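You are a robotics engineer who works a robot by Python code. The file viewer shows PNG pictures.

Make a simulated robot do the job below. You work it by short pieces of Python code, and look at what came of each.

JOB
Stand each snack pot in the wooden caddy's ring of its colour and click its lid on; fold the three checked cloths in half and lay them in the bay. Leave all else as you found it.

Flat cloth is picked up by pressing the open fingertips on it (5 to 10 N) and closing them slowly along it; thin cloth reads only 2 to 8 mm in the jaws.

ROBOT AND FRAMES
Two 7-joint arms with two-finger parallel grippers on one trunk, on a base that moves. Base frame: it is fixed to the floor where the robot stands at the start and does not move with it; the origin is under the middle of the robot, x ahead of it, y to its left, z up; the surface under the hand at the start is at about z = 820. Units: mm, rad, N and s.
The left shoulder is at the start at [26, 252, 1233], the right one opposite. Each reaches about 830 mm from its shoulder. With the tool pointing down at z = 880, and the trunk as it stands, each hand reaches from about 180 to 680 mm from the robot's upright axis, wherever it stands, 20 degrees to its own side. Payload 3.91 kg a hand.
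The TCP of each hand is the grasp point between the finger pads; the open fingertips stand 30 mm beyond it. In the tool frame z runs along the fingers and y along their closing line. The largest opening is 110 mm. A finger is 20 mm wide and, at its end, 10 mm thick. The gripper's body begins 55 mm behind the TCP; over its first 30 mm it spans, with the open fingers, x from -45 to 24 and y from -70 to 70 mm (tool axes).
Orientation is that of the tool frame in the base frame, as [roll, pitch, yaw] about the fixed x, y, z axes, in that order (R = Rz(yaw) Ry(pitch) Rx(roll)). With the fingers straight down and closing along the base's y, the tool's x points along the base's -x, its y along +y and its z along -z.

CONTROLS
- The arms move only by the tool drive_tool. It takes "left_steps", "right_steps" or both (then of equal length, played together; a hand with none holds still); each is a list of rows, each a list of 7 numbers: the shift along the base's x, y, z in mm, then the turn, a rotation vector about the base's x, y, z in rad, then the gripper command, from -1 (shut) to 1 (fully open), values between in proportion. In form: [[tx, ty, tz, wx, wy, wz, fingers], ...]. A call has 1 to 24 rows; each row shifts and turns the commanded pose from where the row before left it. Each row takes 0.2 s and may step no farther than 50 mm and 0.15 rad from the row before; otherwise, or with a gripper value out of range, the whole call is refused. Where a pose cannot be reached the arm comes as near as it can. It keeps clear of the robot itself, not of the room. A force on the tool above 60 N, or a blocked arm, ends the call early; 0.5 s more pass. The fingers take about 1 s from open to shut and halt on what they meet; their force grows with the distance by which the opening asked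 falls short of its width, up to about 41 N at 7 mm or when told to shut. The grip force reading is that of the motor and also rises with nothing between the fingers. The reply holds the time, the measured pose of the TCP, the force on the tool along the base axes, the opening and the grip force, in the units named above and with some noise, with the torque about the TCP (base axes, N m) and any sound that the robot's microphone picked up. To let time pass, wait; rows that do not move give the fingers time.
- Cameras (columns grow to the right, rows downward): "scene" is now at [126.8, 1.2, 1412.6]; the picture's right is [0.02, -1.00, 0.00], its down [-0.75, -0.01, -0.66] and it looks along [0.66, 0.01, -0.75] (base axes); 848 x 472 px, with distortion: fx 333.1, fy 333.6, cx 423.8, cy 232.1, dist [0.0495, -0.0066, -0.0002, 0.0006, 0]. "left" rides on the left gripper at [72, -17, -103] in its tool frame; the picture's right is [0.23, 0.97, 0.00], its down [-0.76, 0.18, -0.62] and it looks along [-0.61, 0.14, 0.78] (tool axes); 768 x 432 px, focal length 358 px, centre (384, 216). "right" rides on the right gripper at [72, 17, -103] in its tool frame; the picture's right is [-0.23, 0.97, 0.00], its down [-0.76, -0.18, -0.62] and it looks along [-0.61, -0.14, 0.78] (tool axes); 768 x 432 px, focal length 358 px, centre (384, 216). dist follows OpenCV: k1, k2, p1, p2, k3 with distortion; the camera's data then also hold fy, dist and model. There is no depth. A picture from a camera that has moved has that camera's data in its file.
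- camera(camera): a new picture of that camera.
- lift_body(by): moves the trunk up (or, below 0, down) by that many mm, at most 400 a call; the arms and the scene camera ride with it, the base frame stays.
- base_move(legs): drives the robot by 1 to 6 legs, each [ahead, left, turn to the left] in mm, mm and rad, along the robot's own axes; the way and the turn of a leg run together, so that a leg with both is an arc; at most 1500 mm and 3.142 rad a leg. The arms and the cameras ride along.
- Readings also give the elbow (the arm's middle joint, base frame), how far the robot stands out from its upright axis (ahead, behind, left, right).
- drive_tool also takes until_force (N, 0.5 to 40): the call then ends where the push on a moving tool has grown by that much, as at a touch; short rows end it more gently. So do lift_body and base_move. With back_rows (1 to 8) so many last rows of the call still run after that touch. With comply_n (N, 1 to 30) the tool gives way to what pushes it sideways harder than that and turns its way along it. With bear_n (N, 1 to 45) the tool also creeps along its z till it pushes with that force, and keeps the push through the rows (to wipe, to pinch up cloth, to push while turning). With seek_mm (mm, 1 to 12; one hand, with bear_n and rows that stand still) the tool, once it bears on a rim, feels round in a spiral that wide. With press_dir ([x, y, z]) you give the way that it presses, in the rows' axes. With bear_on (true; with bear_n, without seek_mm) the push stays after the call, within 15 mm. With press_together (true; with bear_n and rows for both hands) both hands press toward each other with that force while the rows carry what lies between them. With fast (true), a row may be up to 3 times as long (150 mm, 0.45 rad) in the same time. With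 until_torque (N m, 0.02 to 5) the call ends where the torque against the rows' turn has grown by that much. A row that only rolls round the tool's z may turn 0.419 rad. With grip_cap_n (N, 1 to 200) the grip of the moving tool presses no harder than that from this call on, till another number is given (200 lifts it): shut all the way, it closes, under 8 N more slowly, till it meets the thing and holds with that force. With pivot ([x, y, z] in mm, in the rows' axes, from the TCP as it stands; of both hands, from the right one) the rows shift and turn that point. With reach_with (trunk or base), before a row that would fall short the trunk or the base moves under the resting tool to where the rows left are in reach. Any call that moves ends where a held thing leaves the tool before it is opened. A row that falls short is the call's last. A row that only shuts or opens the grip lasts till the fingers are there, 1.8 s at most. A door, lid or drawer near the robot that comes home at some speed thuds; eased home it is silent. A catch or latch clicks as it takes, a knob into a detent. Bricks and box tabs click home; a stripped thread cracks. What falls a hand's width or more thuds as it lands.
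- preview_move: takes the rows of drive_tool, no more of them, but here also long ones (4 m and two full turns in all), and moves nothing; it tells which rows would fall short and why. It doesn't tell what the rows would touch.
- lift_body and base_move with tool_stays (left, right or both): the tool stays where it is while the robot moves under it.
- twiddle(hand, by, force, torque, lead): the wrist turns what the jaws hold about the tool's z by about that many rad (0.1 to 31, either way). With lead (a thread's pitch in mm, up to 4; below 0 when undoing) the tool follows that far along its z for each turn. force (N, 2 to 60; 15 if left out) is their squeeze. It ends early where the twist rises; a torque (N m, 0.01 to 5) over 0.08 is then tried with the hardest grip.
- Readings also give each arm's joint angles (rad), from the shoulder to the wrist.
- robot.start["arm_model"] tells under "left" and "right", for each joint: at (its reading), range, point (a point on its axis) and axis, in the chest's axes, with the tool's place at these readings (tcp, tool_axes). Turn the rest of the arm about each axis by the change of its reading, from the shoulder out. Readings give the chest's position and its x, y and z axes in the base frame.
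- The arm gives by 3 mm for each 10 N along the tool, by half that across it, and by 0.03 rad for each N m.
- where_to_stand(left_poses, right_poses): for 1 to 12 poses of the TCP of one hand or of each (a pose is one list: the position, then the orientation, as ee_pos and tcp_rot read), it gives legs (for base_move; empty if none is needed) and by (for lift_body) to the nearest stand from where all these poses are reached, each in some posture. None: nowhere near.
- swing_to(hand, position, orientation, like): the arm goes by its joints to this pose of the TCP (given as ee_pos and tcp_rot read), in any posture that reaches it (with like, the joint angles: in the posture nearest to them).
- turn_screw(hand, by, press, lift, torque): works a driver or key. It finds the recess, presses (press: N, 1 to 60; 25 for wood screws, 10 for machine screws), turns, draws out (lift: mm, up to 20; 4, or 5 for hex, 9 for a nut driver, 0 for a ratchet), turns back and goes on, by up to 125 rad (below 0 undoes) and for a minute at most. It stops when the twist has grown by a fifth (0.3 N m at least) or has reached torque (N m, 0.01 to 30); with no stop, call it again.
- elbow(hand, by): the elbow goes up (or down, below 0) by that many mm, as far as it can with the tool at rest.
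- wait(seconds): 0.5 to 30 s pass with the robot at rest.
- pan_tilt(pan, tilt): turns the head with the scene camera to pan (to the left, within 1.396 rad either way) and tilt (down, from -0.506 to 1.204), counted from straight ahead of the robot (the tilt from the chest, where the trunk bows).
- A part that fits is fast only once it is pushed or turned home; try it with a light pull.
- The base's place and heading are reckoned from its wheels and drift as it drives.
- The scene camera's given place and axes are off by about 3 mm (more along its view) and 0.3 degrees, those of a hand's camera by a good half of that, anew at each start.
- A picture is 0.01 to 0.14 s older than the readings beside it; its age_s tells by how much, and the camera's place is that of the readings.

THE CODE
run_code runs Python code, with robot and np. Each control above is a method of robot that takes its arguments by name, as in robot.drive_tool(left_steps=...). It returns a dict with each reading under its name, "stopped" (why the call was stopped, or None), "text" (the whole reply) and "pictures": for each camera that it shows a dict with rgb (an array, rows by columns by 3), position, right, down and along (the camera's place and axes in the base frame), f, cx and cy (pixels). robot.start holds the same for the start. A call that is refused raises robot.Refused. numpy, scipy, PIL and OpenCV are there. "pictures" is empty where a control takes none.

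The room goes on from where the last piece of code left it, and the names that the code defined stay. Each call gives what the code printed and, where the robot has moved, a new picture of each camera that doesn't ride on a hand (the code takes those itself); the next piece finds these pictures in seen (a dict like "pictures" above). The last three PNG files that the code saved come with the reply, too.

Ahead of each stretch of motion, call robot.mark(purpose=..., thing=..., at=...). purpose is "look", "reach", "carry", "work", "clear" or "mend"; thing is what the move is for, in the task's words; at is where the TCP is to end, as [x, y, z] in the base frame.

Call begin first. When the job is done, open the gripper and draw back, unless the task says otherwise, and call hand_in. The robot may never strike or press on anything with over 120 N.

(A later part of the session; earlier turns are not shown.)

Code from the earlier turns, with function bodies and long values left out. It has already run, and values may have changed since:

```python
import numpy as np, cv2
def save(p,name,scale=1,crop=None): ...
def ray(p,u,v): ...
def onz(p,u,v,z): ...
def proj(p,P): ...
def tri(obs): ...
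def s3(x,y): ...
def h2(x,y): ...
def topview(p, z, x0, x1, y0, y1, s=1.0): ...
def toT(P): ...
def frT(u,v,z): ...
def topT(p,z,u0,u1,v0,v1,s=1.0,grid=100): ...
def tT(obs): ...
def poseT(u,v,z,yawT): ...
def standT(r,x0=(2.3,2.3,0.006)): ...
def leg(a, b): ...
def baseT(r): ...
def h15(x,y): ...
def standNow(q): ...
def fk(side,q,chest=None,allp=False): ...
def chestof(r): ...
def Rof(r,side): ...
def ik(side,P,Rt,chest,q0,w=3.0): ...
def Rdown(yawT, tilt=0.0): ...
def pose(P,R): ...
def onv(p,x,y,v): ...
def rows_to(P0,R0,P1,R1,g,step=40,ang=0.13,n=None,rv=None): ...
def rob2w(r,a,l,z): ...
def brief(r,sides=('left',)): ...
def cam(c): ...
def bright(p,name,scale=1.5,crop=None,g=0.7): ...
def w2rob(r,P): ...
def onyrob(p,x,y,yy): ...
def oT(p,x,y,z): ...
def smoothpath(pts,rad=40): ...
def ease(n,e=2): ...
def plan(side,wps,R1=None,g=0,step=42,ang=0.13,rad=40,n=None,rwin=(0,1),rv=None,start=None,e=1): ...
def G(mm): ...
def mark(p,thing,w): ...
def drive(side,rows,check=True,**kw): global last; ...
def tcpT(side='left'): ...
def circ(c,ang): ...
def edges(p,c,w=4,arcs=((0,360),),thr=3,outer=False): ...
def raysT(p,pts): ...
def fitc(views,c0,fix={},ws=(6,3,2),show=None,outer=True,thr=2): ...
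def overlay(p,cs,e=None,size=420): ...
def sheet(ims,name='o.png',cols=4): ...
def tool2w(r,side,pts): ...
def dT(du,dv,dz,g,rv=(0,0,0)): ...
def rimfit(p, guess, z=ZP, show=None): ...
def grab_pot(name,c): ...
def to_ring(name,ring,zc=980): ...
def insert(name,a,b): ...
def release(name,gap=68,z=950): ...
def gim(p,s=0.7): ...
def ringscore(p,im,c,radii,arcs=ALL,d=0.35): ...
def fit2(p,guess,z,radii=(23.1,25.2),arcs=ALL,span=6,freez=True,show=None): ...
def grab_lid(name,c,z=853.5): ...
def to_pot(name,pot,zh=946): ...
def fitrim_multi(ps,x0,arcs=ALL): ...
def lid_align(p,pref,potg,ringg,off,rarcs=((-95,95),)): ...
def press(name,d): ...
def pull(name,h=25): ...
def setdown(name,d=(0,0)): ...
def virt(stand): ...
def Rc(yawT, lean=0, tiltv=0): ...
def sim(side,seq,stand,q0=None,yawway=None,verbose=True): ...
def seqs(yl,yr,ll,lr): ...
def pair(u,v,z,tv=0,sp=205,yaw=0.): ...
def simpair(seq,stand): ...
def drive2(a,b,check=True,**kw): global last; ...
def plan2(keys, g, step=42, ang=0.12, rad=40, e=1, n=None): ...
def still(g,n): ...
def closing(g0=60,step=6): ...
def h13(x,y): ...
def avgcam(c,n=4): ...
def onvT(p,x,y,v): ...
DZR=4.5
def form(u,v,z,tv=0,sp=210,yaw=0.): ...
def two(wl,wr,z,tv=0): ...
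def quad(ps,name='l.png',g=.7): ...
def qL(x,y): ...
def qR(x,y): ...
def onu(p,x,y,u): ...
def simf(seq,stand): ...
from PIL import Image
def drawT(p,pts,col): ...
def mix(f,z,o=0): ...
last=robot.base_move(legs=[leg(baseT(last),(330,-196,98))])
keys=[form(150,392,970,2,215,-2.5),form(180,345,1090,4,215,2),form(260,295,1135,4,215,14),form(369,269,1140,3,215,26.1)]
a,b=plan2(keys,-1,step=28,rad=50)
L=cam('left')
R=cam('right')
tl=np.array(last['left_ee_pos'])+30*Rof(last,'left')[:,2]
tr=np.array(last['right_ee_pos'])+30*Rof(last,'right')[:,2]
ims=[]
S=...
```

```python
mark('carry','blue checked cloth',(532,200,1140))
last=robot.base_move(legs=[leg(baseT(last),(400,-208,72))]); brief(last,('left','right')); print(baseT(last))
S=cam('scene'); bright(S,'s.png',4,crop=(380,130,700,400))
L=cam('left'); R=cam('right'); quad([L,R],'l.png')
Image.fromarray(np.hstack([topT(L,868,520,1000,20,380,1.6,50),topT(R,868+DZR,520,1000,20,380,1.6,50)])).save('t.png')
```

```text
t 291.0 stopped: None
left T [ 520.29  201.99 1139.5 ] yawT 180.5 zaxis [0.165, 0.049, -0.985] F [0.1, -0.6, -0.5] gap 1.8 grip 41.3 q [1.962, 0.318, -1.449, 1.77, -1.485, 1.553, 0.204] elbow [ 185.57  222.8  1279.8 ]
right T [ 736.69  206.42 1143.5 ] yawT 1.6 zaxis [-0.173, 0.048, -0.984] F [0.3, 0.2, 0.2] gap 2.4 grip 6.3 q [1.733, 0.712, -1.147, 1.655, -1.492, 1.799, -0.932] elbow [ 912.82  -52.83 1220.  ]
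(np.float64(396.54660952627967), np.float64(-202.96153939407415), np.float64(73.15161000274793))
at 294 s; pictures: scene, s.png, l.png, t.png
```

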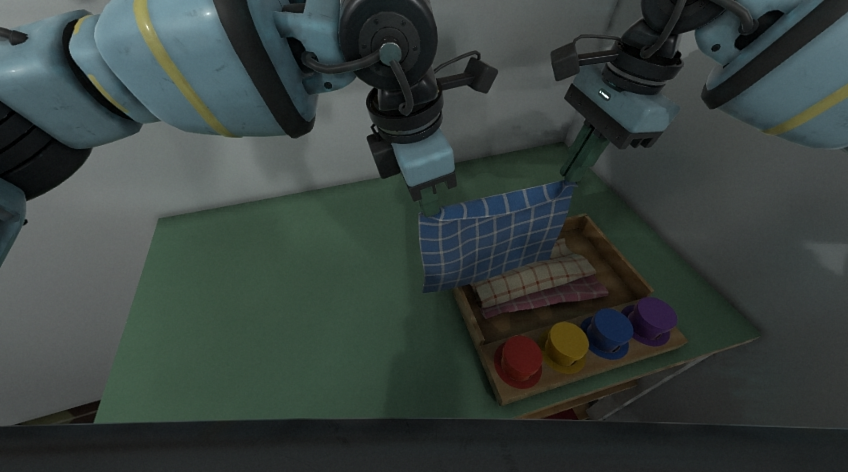

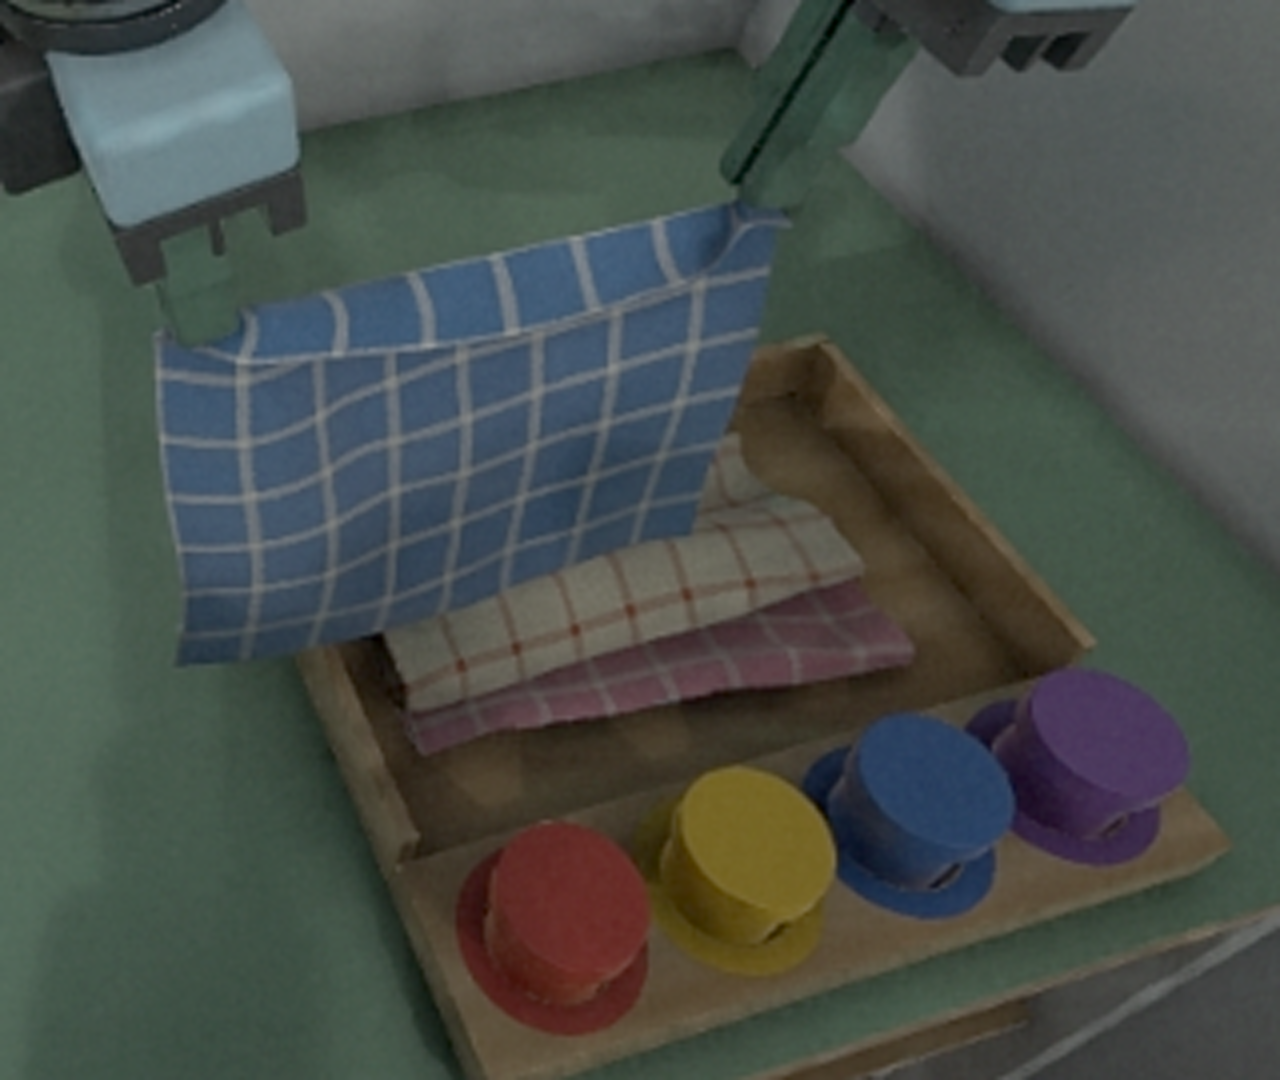

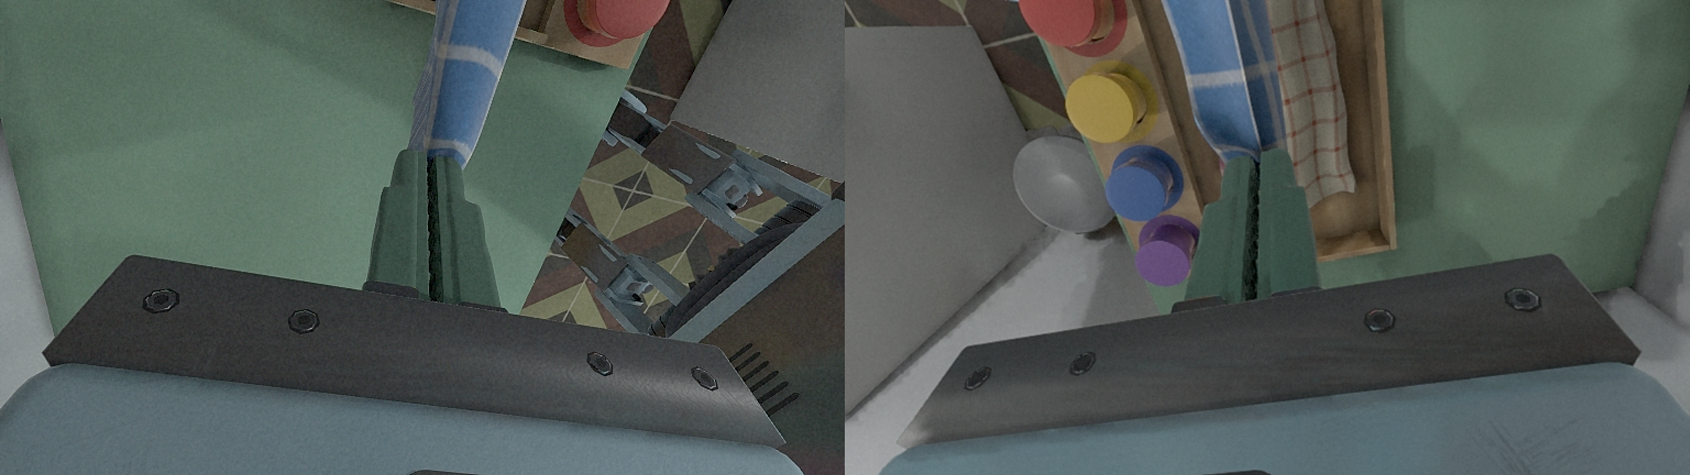

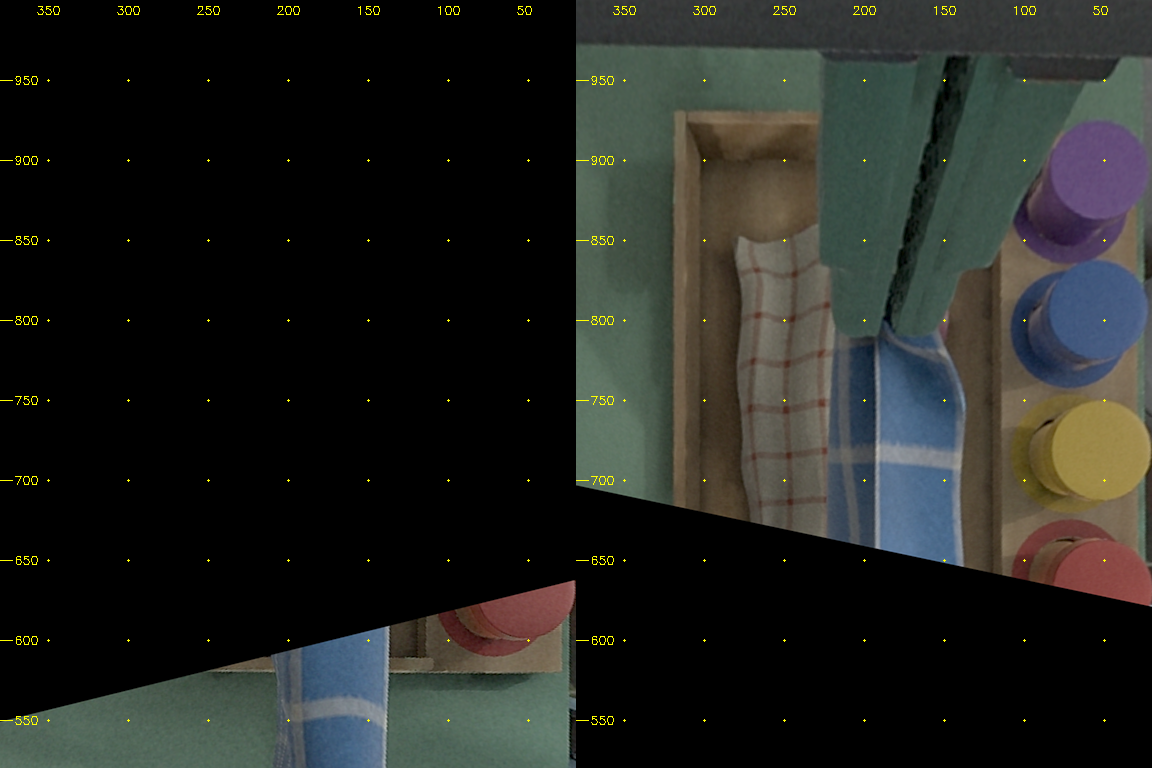

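```python
seq=[form(757,135,1135,0,215),form(757,126,1078,0,215),form(757,240,975,0,215),form(757,152,875,-6,215)]
simf(seq,baseT(last))
for z in (885,895): print(z,oT(S,424.5,295.5,z),oT(S,553,263,z))
```

```text
l (np.float64(649.5), np.float64(135.0), 1135) [1.97, -0.09, -1.46, 1.44, -1.48, 1.52, 0.27] err 0.0 elbow [ 315.  187. 1282.]
l (np.float64(649.5), np.float64(126.0), 1078) [1.88, -0.08, -1.54, 1.5, -1.56, 1.44, 0.31] err 0.0 elbow [ 315.  191. 1253.]
l (np.float64(649.5), np.float64(240.0), 975) [1.71, -0.08, -1.63, 1.12, -1.63, 1.3, -0.07] err 0.0 elbow [ 313.  190. 1194.]
l (np.float64(649.5), np.float64(152.0), 875) [1.53, -0.1, -1.73, 1.23, -1.71, 1.17, 0.09] err 0.0 elbow [ 316.  174. 1133.]
r (np.float64(864.5), np.float64(135.0), 1139.5) [1.69, 1.03, -1.11, 1.68, -1.43, 1.87, -1.18] err 0.0 elbow [ 963. -147. 1219.]
r (np.float64(864.5), np.float64(126.0), 1082.5) [1.58, 1.09, -1.14, 1.75, -1.48, 1.74, -1.2] err 0.0 elbow [ 968. -167. 1201.]
r (np.float64(864.5), np.float64(240.0), 979.5) [1.52, 0.74, -1.24, 1.23, -1.65, 1.58, -1.41] err 0.0 elbow [ 916.  -68. 1162.]
r (np.float64(864.5), np.float64(152.0), 879.5) [1.32, 0.9, -1.3, 1.44, -1.67, 1.46, -1.36] err 0.0 elbow [ 938. -128. 1127.]
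every row is in reach
885 [525.42 212.65 885.  ] [783.09 209.98 885.  ]
895 [523.69 207.01 895.  ] [776.45 204.39 895.  ]
at 294 s; pictures: scene
```

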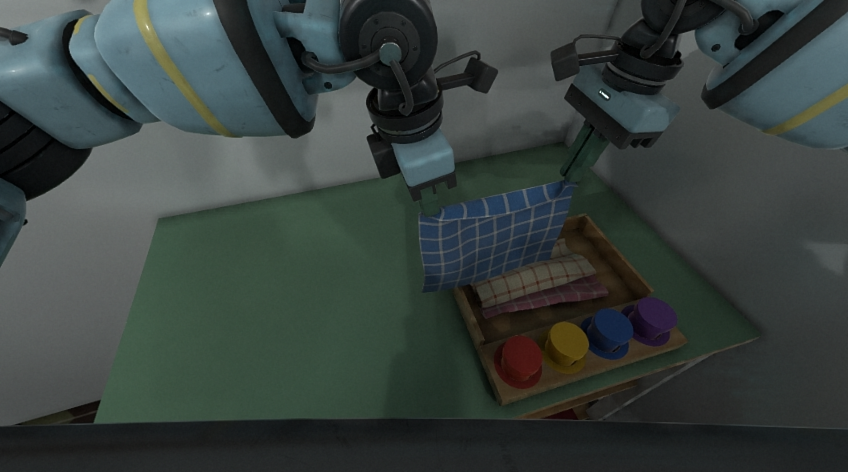

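```python
mark('carry','blue checked cloth',(635,134,1122))
a,b=plan2([form(722,150,1140,1,215),form(742,134,1122,0,215)],-1,step=20,e=2)
print(len(a)); drive2(a,b)
S=cam('scene'); bright(S,'s.png',4,crop=(400,130,720,400))
L=cam('left'); R=cam('right'); quad([L,R],'l.png')
```

```text
9
t 295.9 stopped: None
left T [ 634.33  133.4  1122.  ] yawT 180.1 zaxis [0.175, -0.001, -0.985] F [-0.1, -0.1, 0.1] gap 1.8 grip 41.0 q [1.941, -0.038, -1.47, 1.524, -1.504, 1.504, 0.3] elbow [ 300.69  195.32 1273.9 ]
right T [ 849.09  133.83 1127.  ] yawT 0.1 zaxis [-0.172, 0.003, -0.985] F [0.2, 0.1, 0.3] gap 2.4 grip 5.8 q [1.707, 1.042, -1.169, 1.733, -1.415, 1.808, -1.145] elbow [ 963.33 -149.72 1221.1 ]
>> left joints allow a turn about the tool's z of: [3.142, -2.967]
>> right joints allow a turn about the tool's z of: [4.189, -1.745]
at 297 s; pictures: scene, s.png, l.png
```

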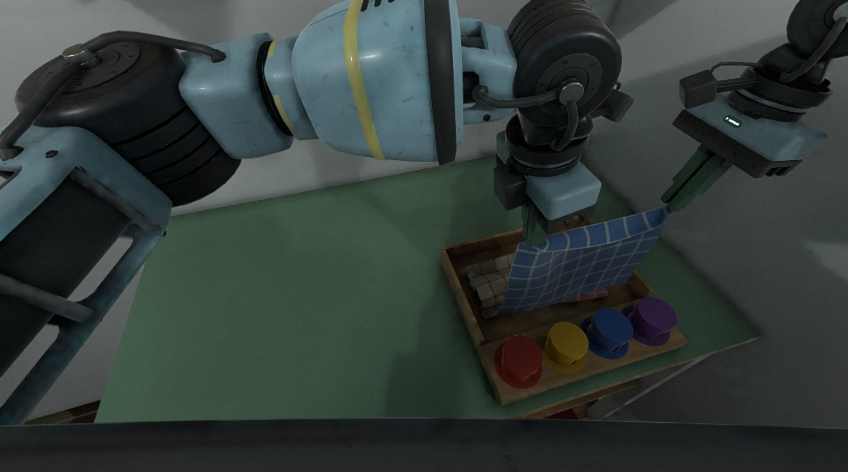

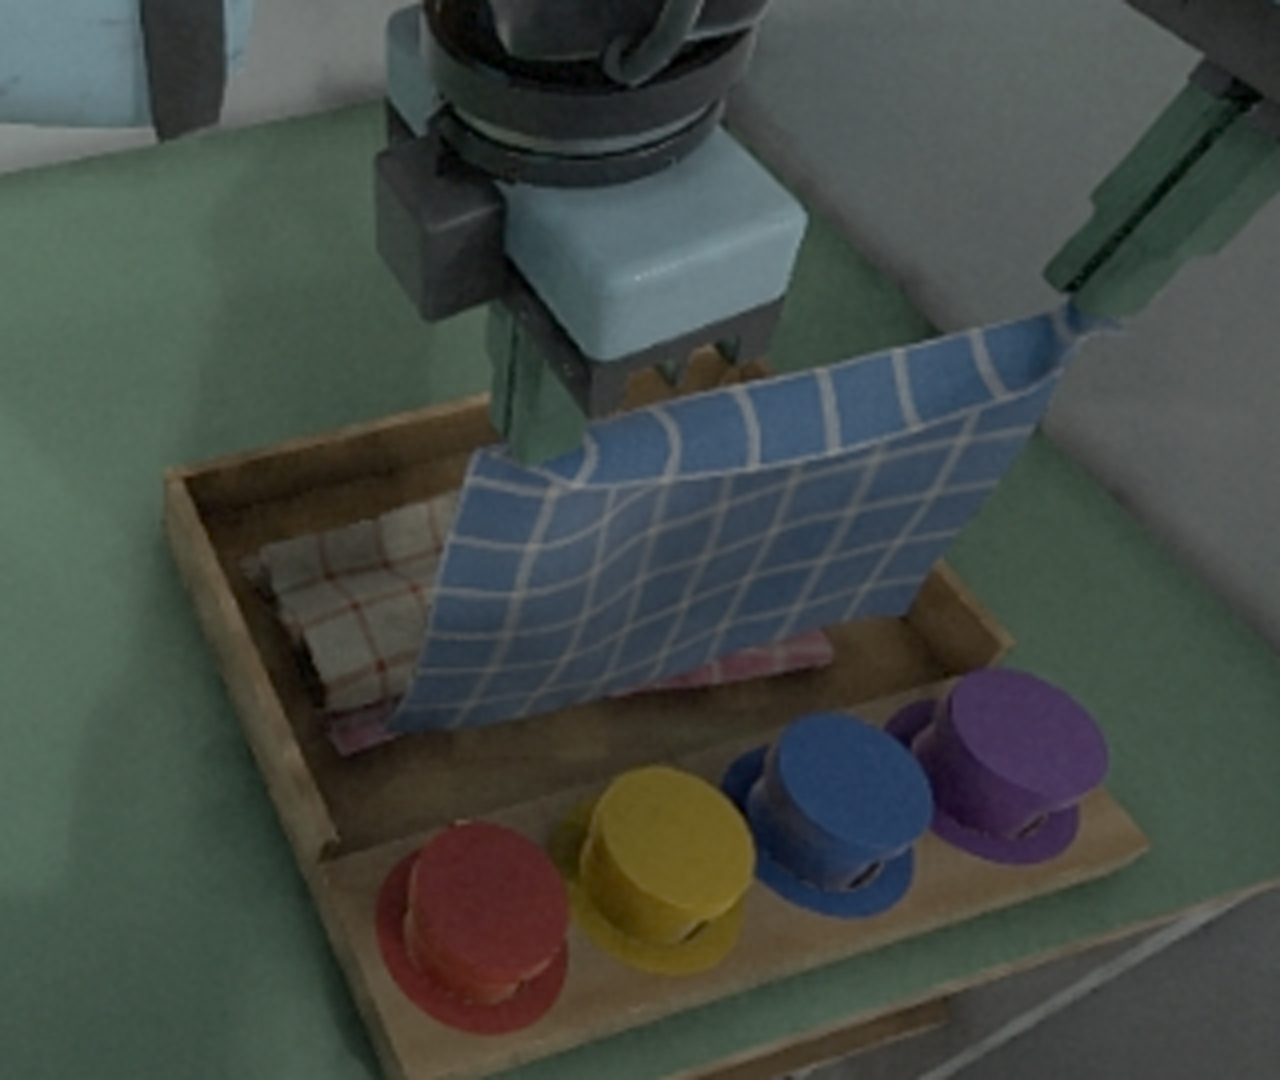

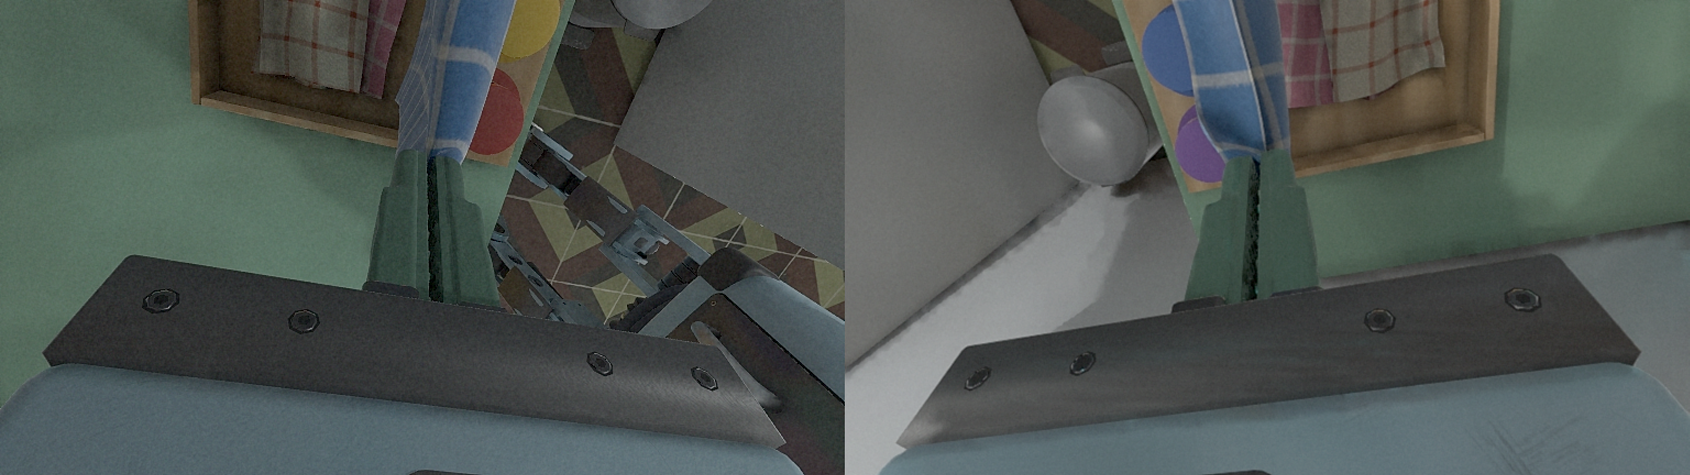

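```python
for z in (855,865,875,885): print(z,'S',oT(S,496.75,312.5,z),oT(S,627,283.5,z),'L',oT(L,361,90,z))
print('ref cream corner', oT(S,400+262/4,130+549/4,845), oT(L,258/1.1,70/1.1,845))
print('ref pink corner', oT(S,400+342/4,130+755/4,835), oT(L,383/1.1,98/1.1,835))
```

```text
855 S [646.52 158.04 855.  ] [911.35 144.07 855.  ] L [623.45 144.44 855.  ]
865 S [642.7  153.69 865.  ] [902.76 139.97 865.  ] L [625.11 144.6  865.  ]
875 S [638.88 149.34 875.  ] [894.17 135.87 875.  ] L [626.77 144.76 875.  ]
885 S [635.06 144.99 885.  ] [885.58 131.77 885.  ] L [628.43 144.93 885.  ]
ref cream corner [632.7  274.13 845.  ] [618.95 271.77 845.  ]
ref pink corner [628.65 161.07 835.  ] [618.06 157.6  835.  ]
at 297 s; pictures: none, as the robot has not moved
```

```python
mark('work','blue checked cloth',(635,238,975))
keys=[form(741,123,1100,0,215,1),form(741,126,1077,0,215,1),form(741,152,1046,0,215,1),form(742,238,975,0,215,0)]
a,b=plan2(keys,-1,step=17,rad=15)
print(len(a)); drive2(a,b)
S=avgcam('scene',2); bright(S,'s.png',4,crop=(400,130,720,400))
L=avgcam('left',3); R=avgcam('right',3); quad([L,R],'l.png')
Image.fromarray(np.hstack([topT(L,834,580,940,80,320,2.4,20),topT(R,834+DZR,580,940,80,320,2.4,20)])).save('t.png')
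```

```text
13
t 300.2 stopped: None
left T [634.35 238.55 975.6 ] yawT 180.1 zaxis [0.168, -0.001, -0.986] F [-0.2, -0.3, 0.0] gap 1.8 grip 40.9 q [1.714, -0.028, -1.628, 1.203, -1.646, 1.311, -0.037] elbow [ 297.56  197.52 1193.1 ]
right T [849.23 237.32 978.7 ] yawT 0.1 zaxis [-0.175, -0.001, -0.985] F [0.4, -0.1, 0.5] gap 2.4 grip 6.0 q [1.546, 0.752, -1.302, 1.288, -1.613, 1.552, -1.361] elbow [ 917.99  -69.07 1167.1 ]
>> left joints allow a turn about the tool's z of: [2.967, -2.967]
>> right joints allow a turn about the tool's z of: [4.363, -1.571]
at 300 s; pictures: scene, s.png, l.png, t.png
```

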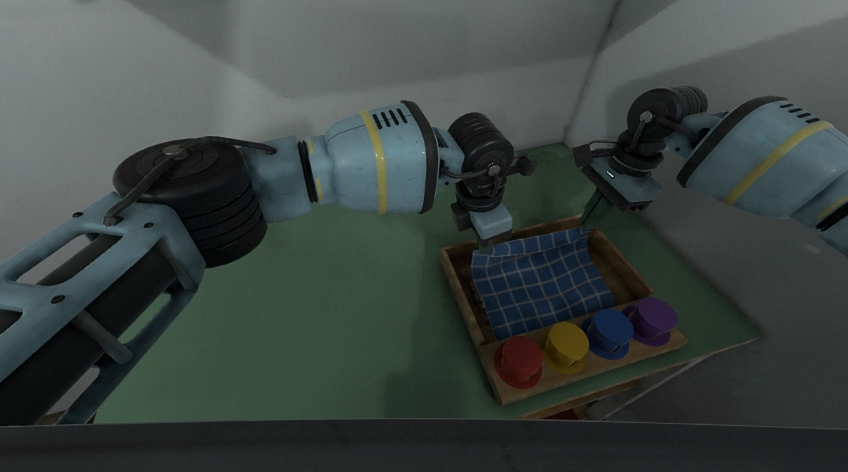

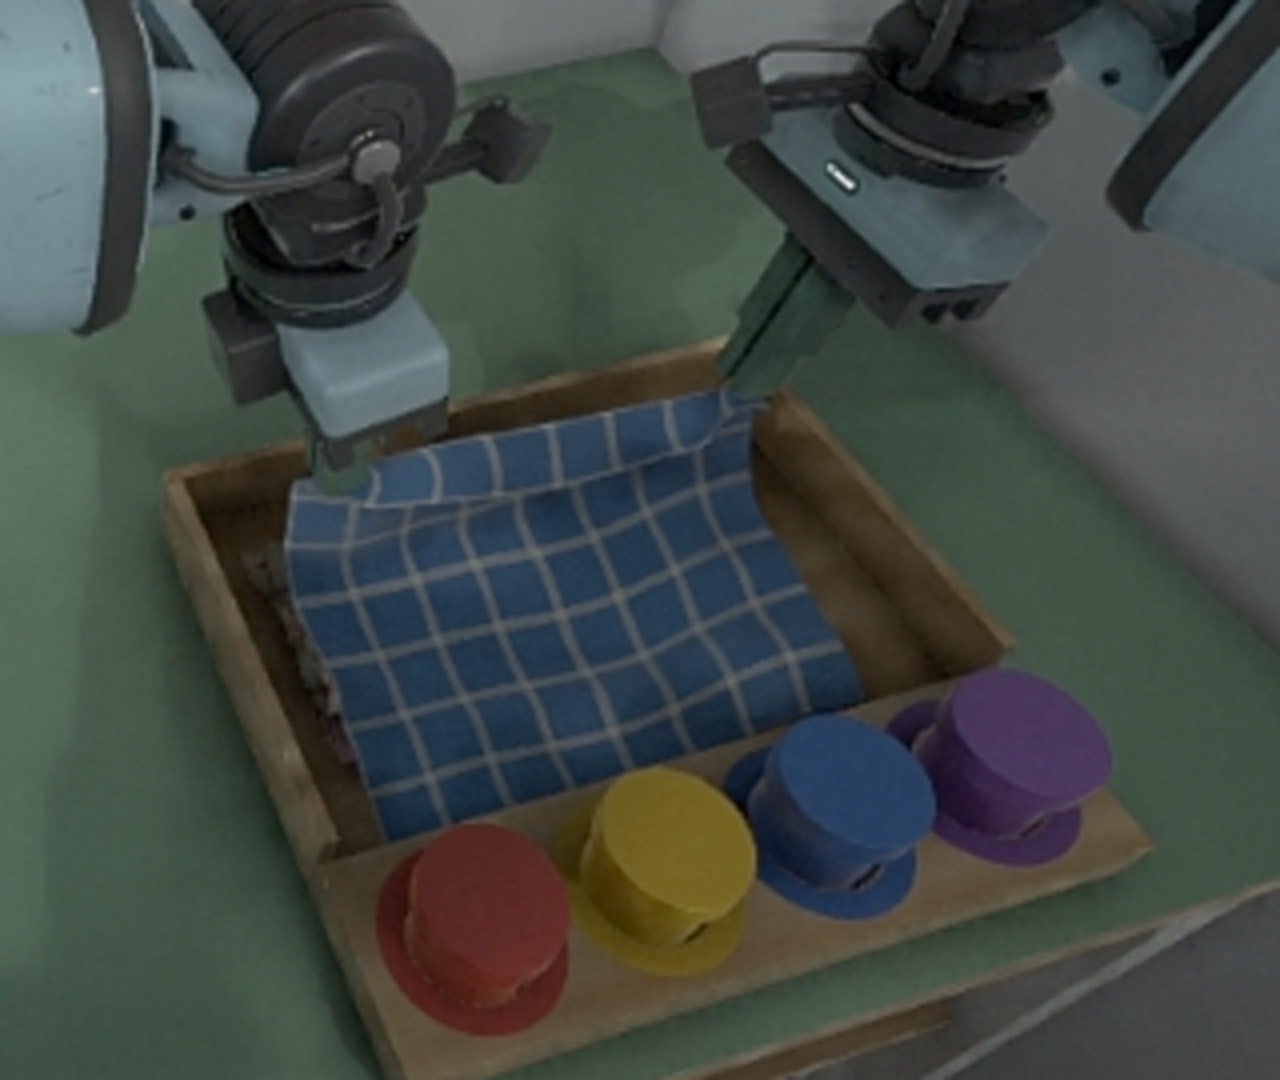

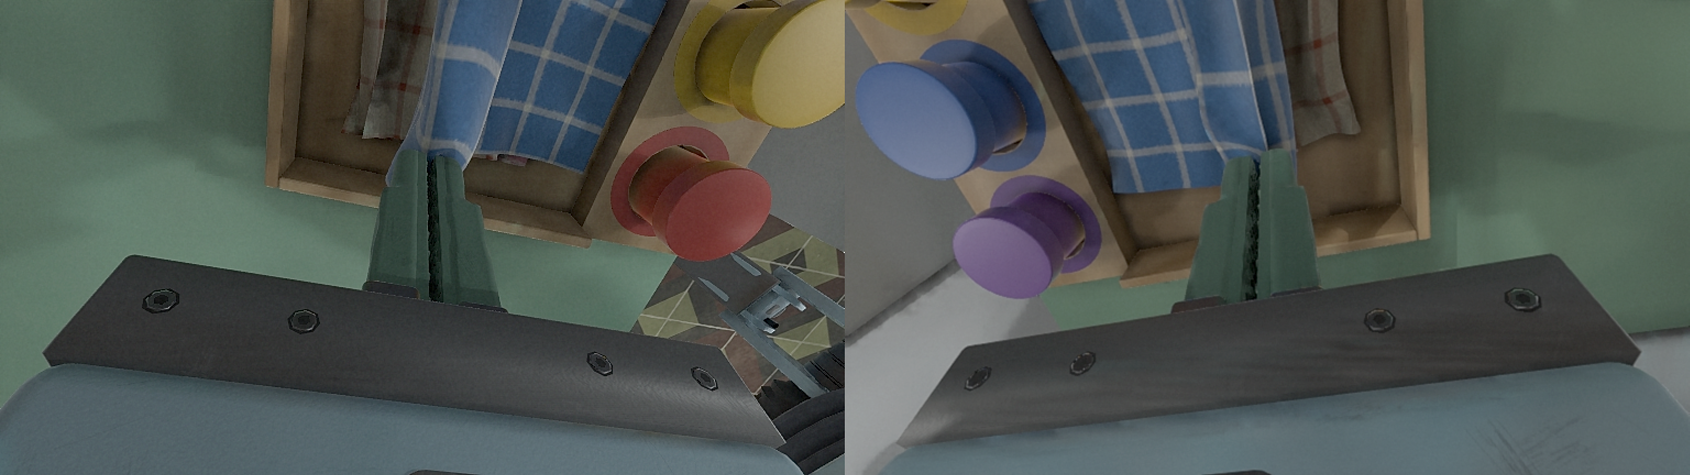

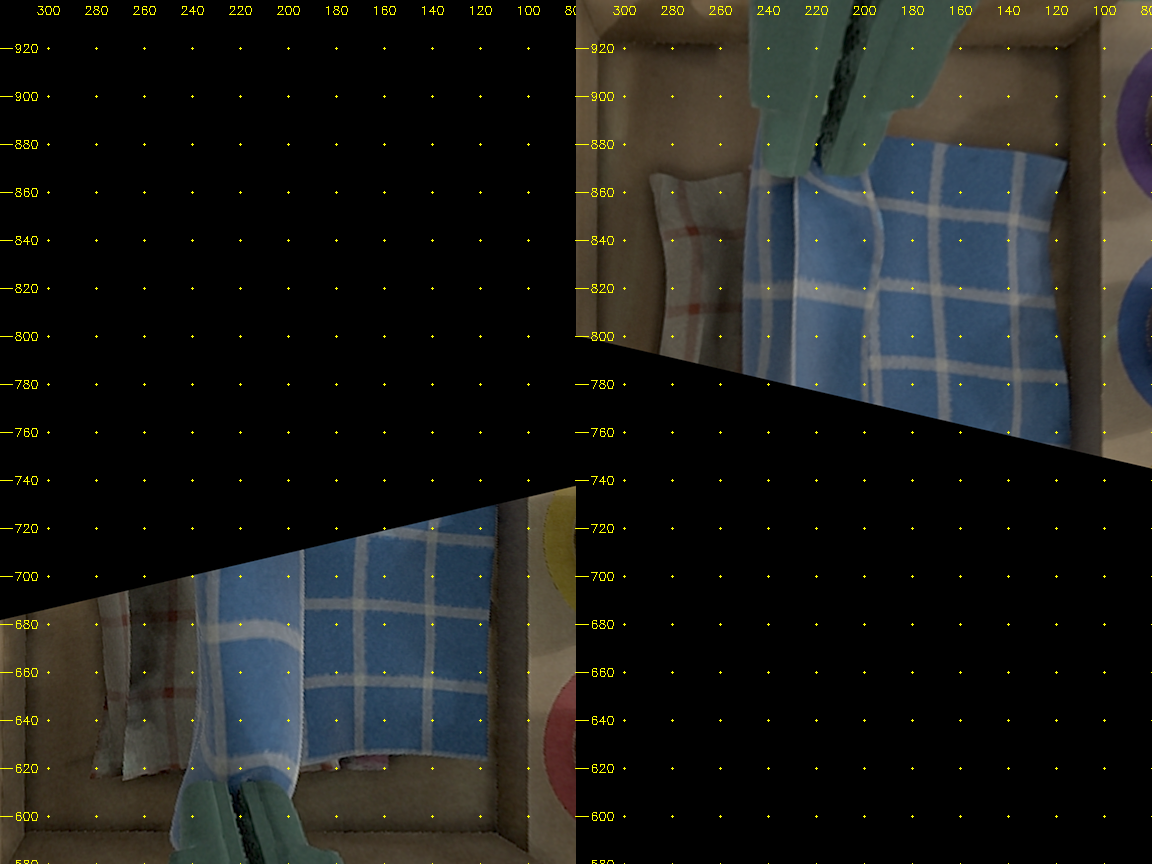

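```python
Image.fromarray(np.hstack([topT(L,899,580,940,20,200,2.4,20),topT(R,899+DZR,580,940,20,200,2.4,20)])).save('t.png')
keys=[form(744,207,968,-3,215),form(746,170,936,-8,215),form(748,143,893,-12,215),form(748,141,874,-12,215)]
simf(keys,baseT(last))
a,b=plan2(keys,-1,step=15,rad=12); print(len(a),robot.preview_move(left_steps=a,right_steps=b)['text'])
```

```text
l (np.float64(636.5), np.float64(207.0), 968) [1.69, -0.03, -1.63, 1.27, -1.63, 1.31, 0.03] err 0.0 elbow [ 297.  197. 1185.]
l (np.float64(638.5), np.float64(170.0), 936) [1.62, -0.04, -1.64, 1.3, -1.62, 1.27, 0.07] err 0.0 elbow [ 299.  191. 1161.]
l (np.float64(640.5), np.float64(143.0), 893) [1.53, -0.06, -1.67, 1.27, -1.63, 1.22, 0.06] err 0.0 elbow [ 304.  181. 1132.]
l (np.float64(640.5), np.float64(141.0), 874) [1.5, -0.07, -1.69, 1.24, -1.65, 1.2, 0.04] err 0.0 elbow [ 306.  176. 1122.]
r (np.float64(851.5), np.float64(207.0), 972.5) [1.52, 0.82, -1.31, 1.38, -1.59, 1.58, -1.32] err 0.0 elbow [ 930.  -89. 1165.]
r (np.float64(853.5), np.float64(170.0), 940.5) [1.47, 0.87, -1.34, 1.45, -1.59, 1.59, -1.3] err 0.0 elbow [ 937. -107. 1155.]
r (np.float64(855.5), np.float64(143.0), 897.5) [1.4, 0.89, -1.38, 1.45, -1.6, 1.56, -1.31] err 0.0 elbow [ 938. -117. 1140.]
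r (np.float64(855.5), np.float64(141.0), 878.5) [1.37, 0.88, -1.39, 1.42, -1.61, 1.52, -1.33] err 0.0 elbow [ 935. -117. 1132.]
every row is in reach
12 every row is in reach
at 300 s; pictures: scene, t.png
```

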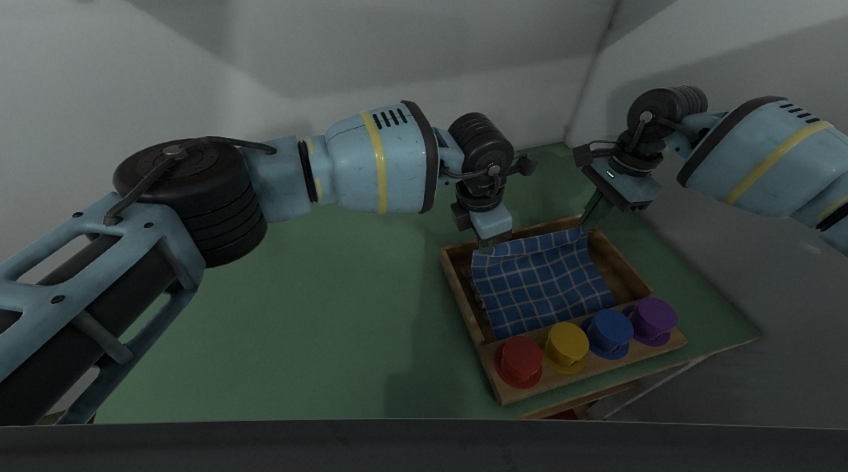

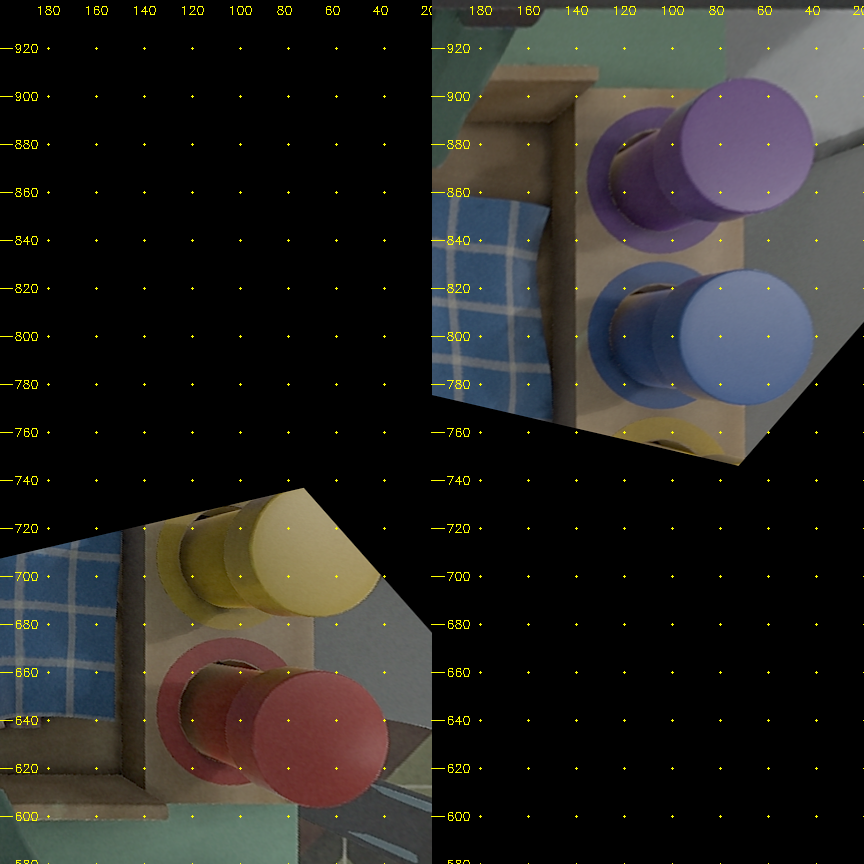

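```python
mark('work','blue checked cloth',(640.5,141,874))
drive2(a,b,check=False)
S=avgcam('scene',2); bright(S,'s.png',4,crop=(400,130,720,400))
L=avgcam('left',3); R=avgcam('right',3); quad([L,R],'l.png')
Image.fromarray(np.hstack([topT(L,842,580,940,80,320,2.4,20),topT(R,842+DZR,580,940,80,320,2.4,20)])).save('t.png')
```

```text
t 303.0 stopped: None
left T [640.83 141.15 873.6 ] yawT 181.8 zaxis [0.173, -0.203, -0.964] F [0.4, -0.3, 0.4] gap 1.8 grip 41.3 q [1.497, -0.072, -1.688, 1.243, -1.651, 1.197, 0.042] elbow [ 306.06  176.15 1121.9 ]
right T [856.09 142.21 878.7 ] yawT 357.5 zaxis [-0.177, -0.207, -0.962] F [0.5, 0.6, 0.4] gap 2.4 grip 6.5 q [1.363, 0.871, -1.374, 1.414, -1.613, 1.532, -1.328] elbow [ 934.74 -116.01 1131.1 ]
>> left joints allow a turn about the tool's z of: [2.967, -2.967]
>> right joints allow a turn about the tool's z of: [4.189, -1.571]
at 303 s; pictures: scene, s.png, l.png, t.png
```

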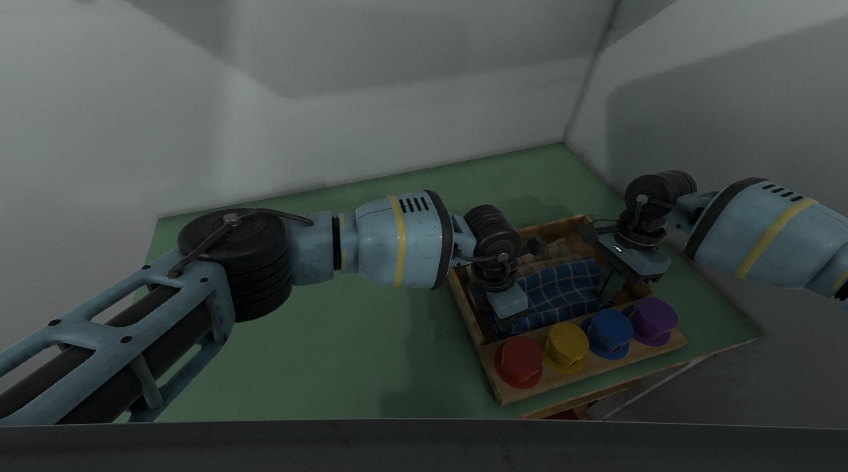

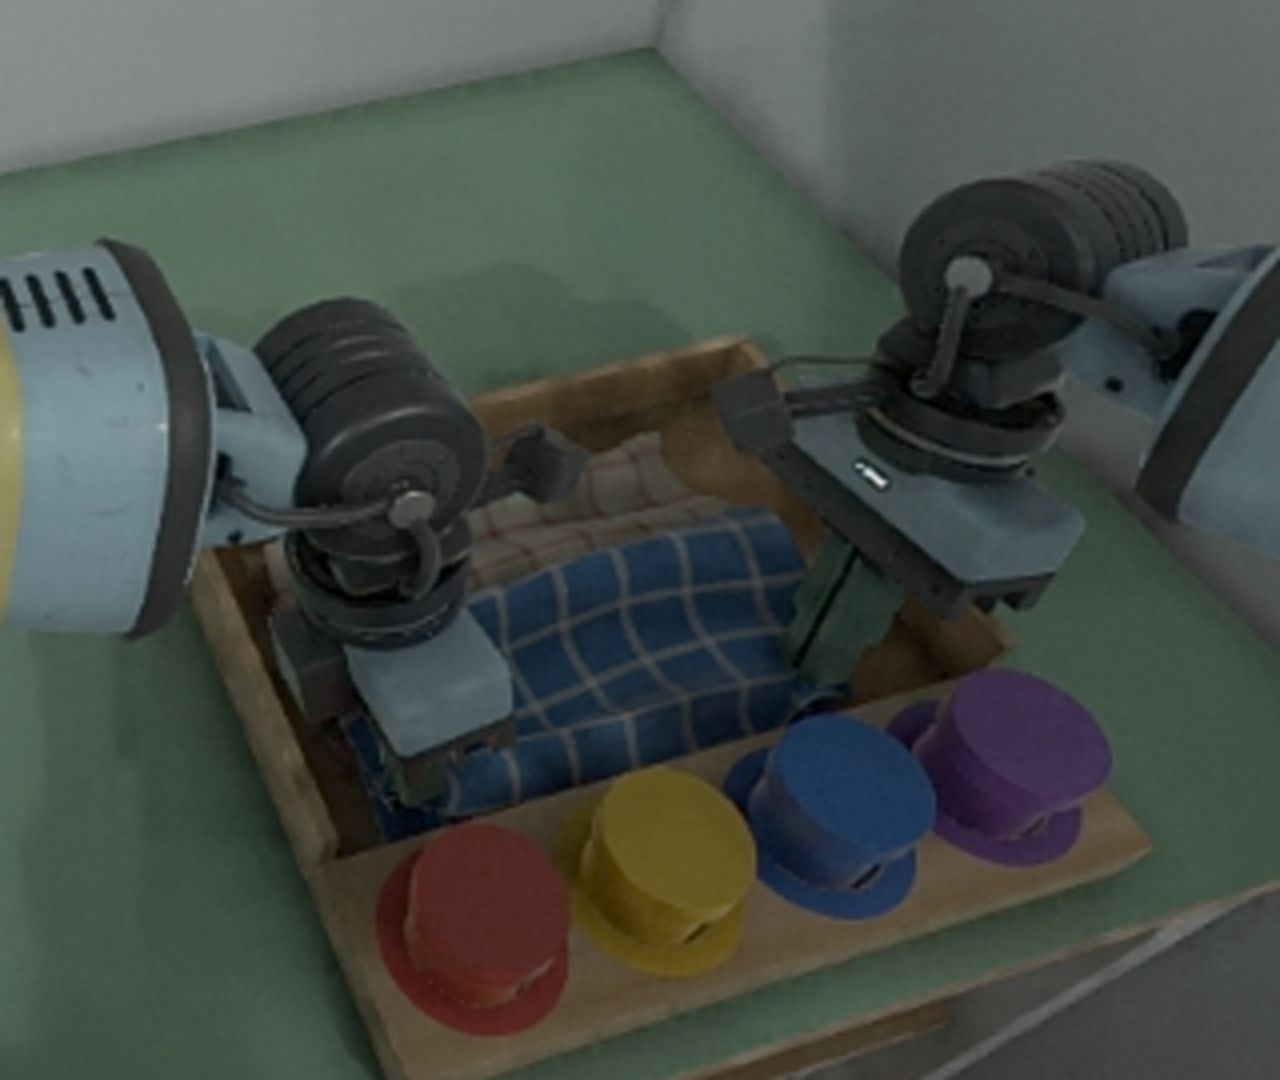

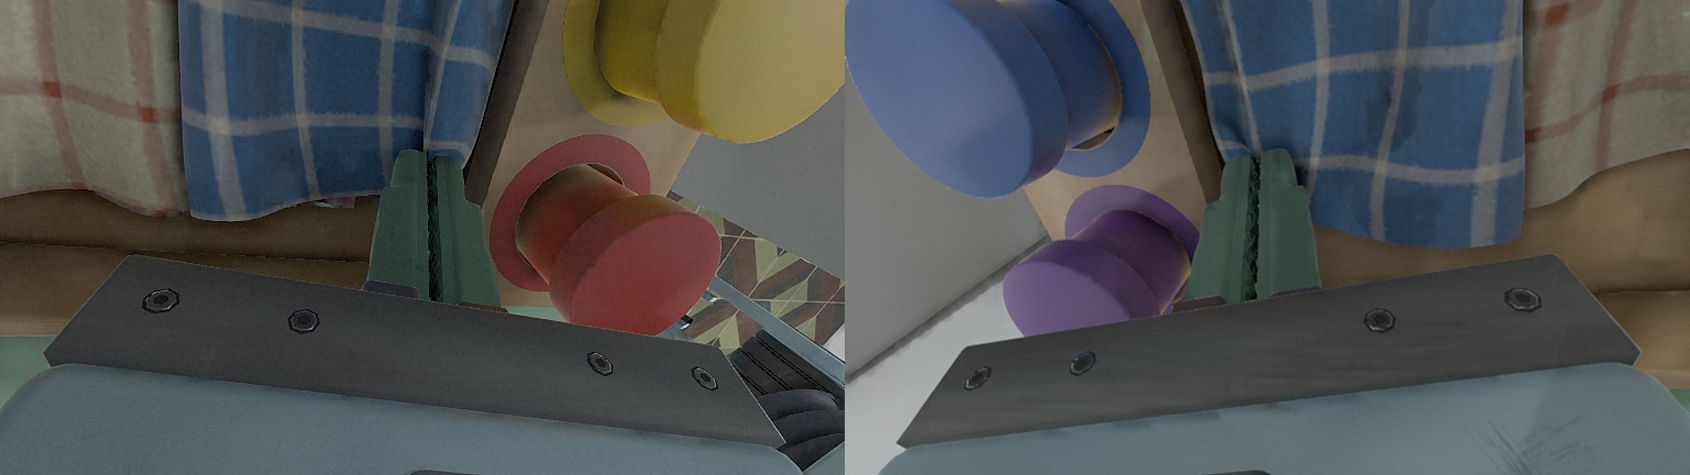

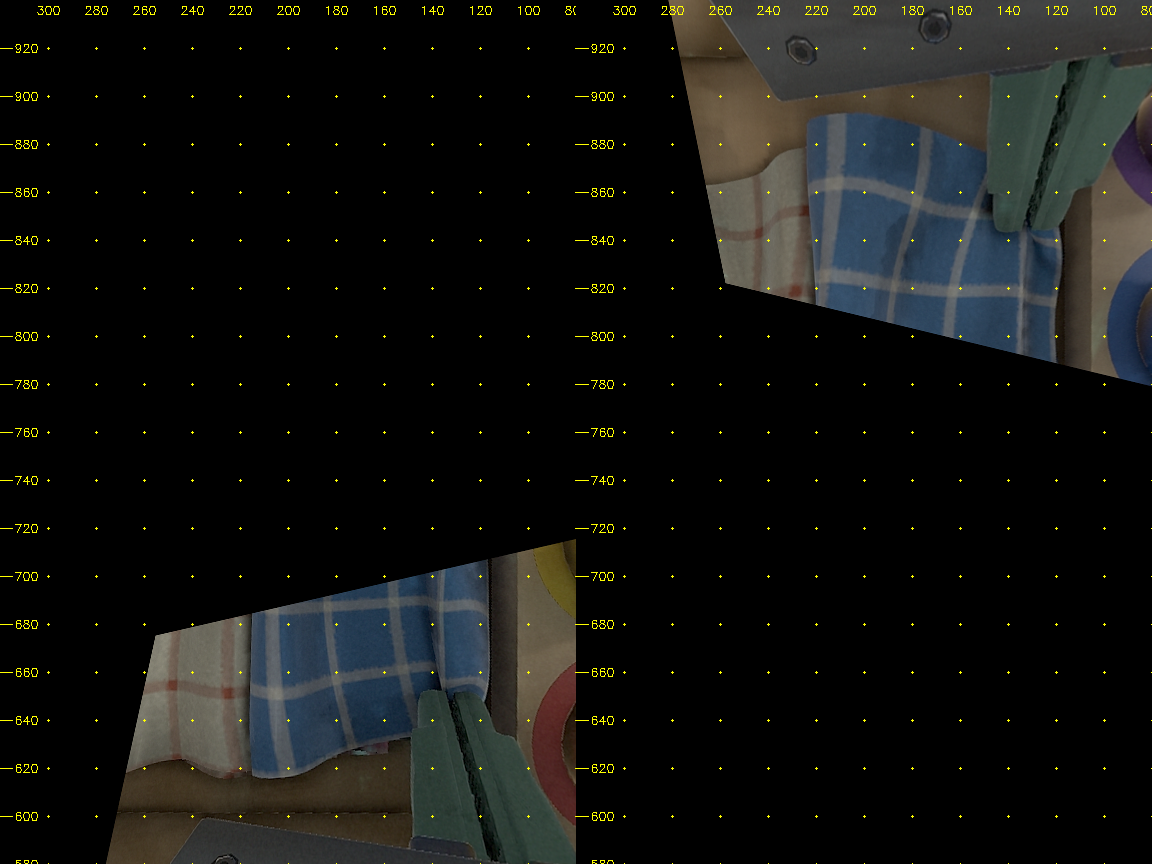

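```python
mark('clear','blue checked cloth',(640,195,1000))
a=[dT(0,1,0,G(12)),dT(0,1.5,0,G(22)),dT(0,0,0,G(22))]
drive2(a,a,check=False)
keys=[form(748,149,902,-12,215),form(748,195,1000,0,220)]
a,b=plan2(keys,lambda f:G(22+ (0 if f<0.45 else 38*(f-0.45)/0.55)),step=26,rad=20)
drive2(a,b)
S=avgcam('scene',3); bright(S,'s.png',4,crop=(400,150,720,420))
L=avgcam('left',3); R=avgcam('right',3); quad([L,R],'l.png')
Image.fromarray(np.hstack([topT(L,845,580,940,80,320,2.4,20),topT(R,845+DZR,580,940,80,320,2.4,20)])).save('t.png')
```

```text
t 308.6 stopped: None
left T [640.23 143.17 873.4 ] yawT 181.8 zaxis [0.173, -0.203, -0.964] F [-0.4, -0.3, -0.1] gap 21.8 grip 0.1 q [1.497, -0.07, -1.686, 1.237, -1.649, 1.197, 0.035] elbow [ 306.06  176.15 1121.9 ]
right T [855.46 144.33 878.6 ] yawT 357.5 zaxis [-0.177, -0.207, -0.962] F [0.4, 0.3, 0.3] gap 22.4 grip 0.1 q [1.363, 0.864, -1.374, 1.405, -1.614, 1.534, -1.33] elbow [ 933.23 -114.67 1130.1 ]
>> left joints allow a turn about the tool's z of: [2.967, -2.967]
>> right joints allow a turn about the tool's z of: [4.363, -1.571]
t 310.5 stopped: None
left T [ 638.4   195.39 1000.2 ] yawT 180.2 zaxis [0.175, -0.004, -0.985] F [0.0, -0.3, 0.2] gap 59.6 grip 0.1 q [1.745, -0.024, -1.609, 1.353, -1.649, 1.344, 0.11] elbow [ 296.82  199.38 1205.1 ]
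right T [ 858.24  194.95 1005.  ] yawT 0.1 zaxis [-0.17, 0.001, -0.985] F [0.5, 0.1, 0.3] gap 60.2 grip 0.1 q [1.552, 0.895, -1.283, 1.487, -1.578, 1.587, -1.3] elbow [ 943.08 -109.67 1177.8 ]
>> left joints allow a turn about the tool's z of: [2.967, -3.142]
>> right joints allow a turn about the tool's z of: [4.189, -1.571]
at 310 s; pictures: scene, s.png, l.png, t.png
```

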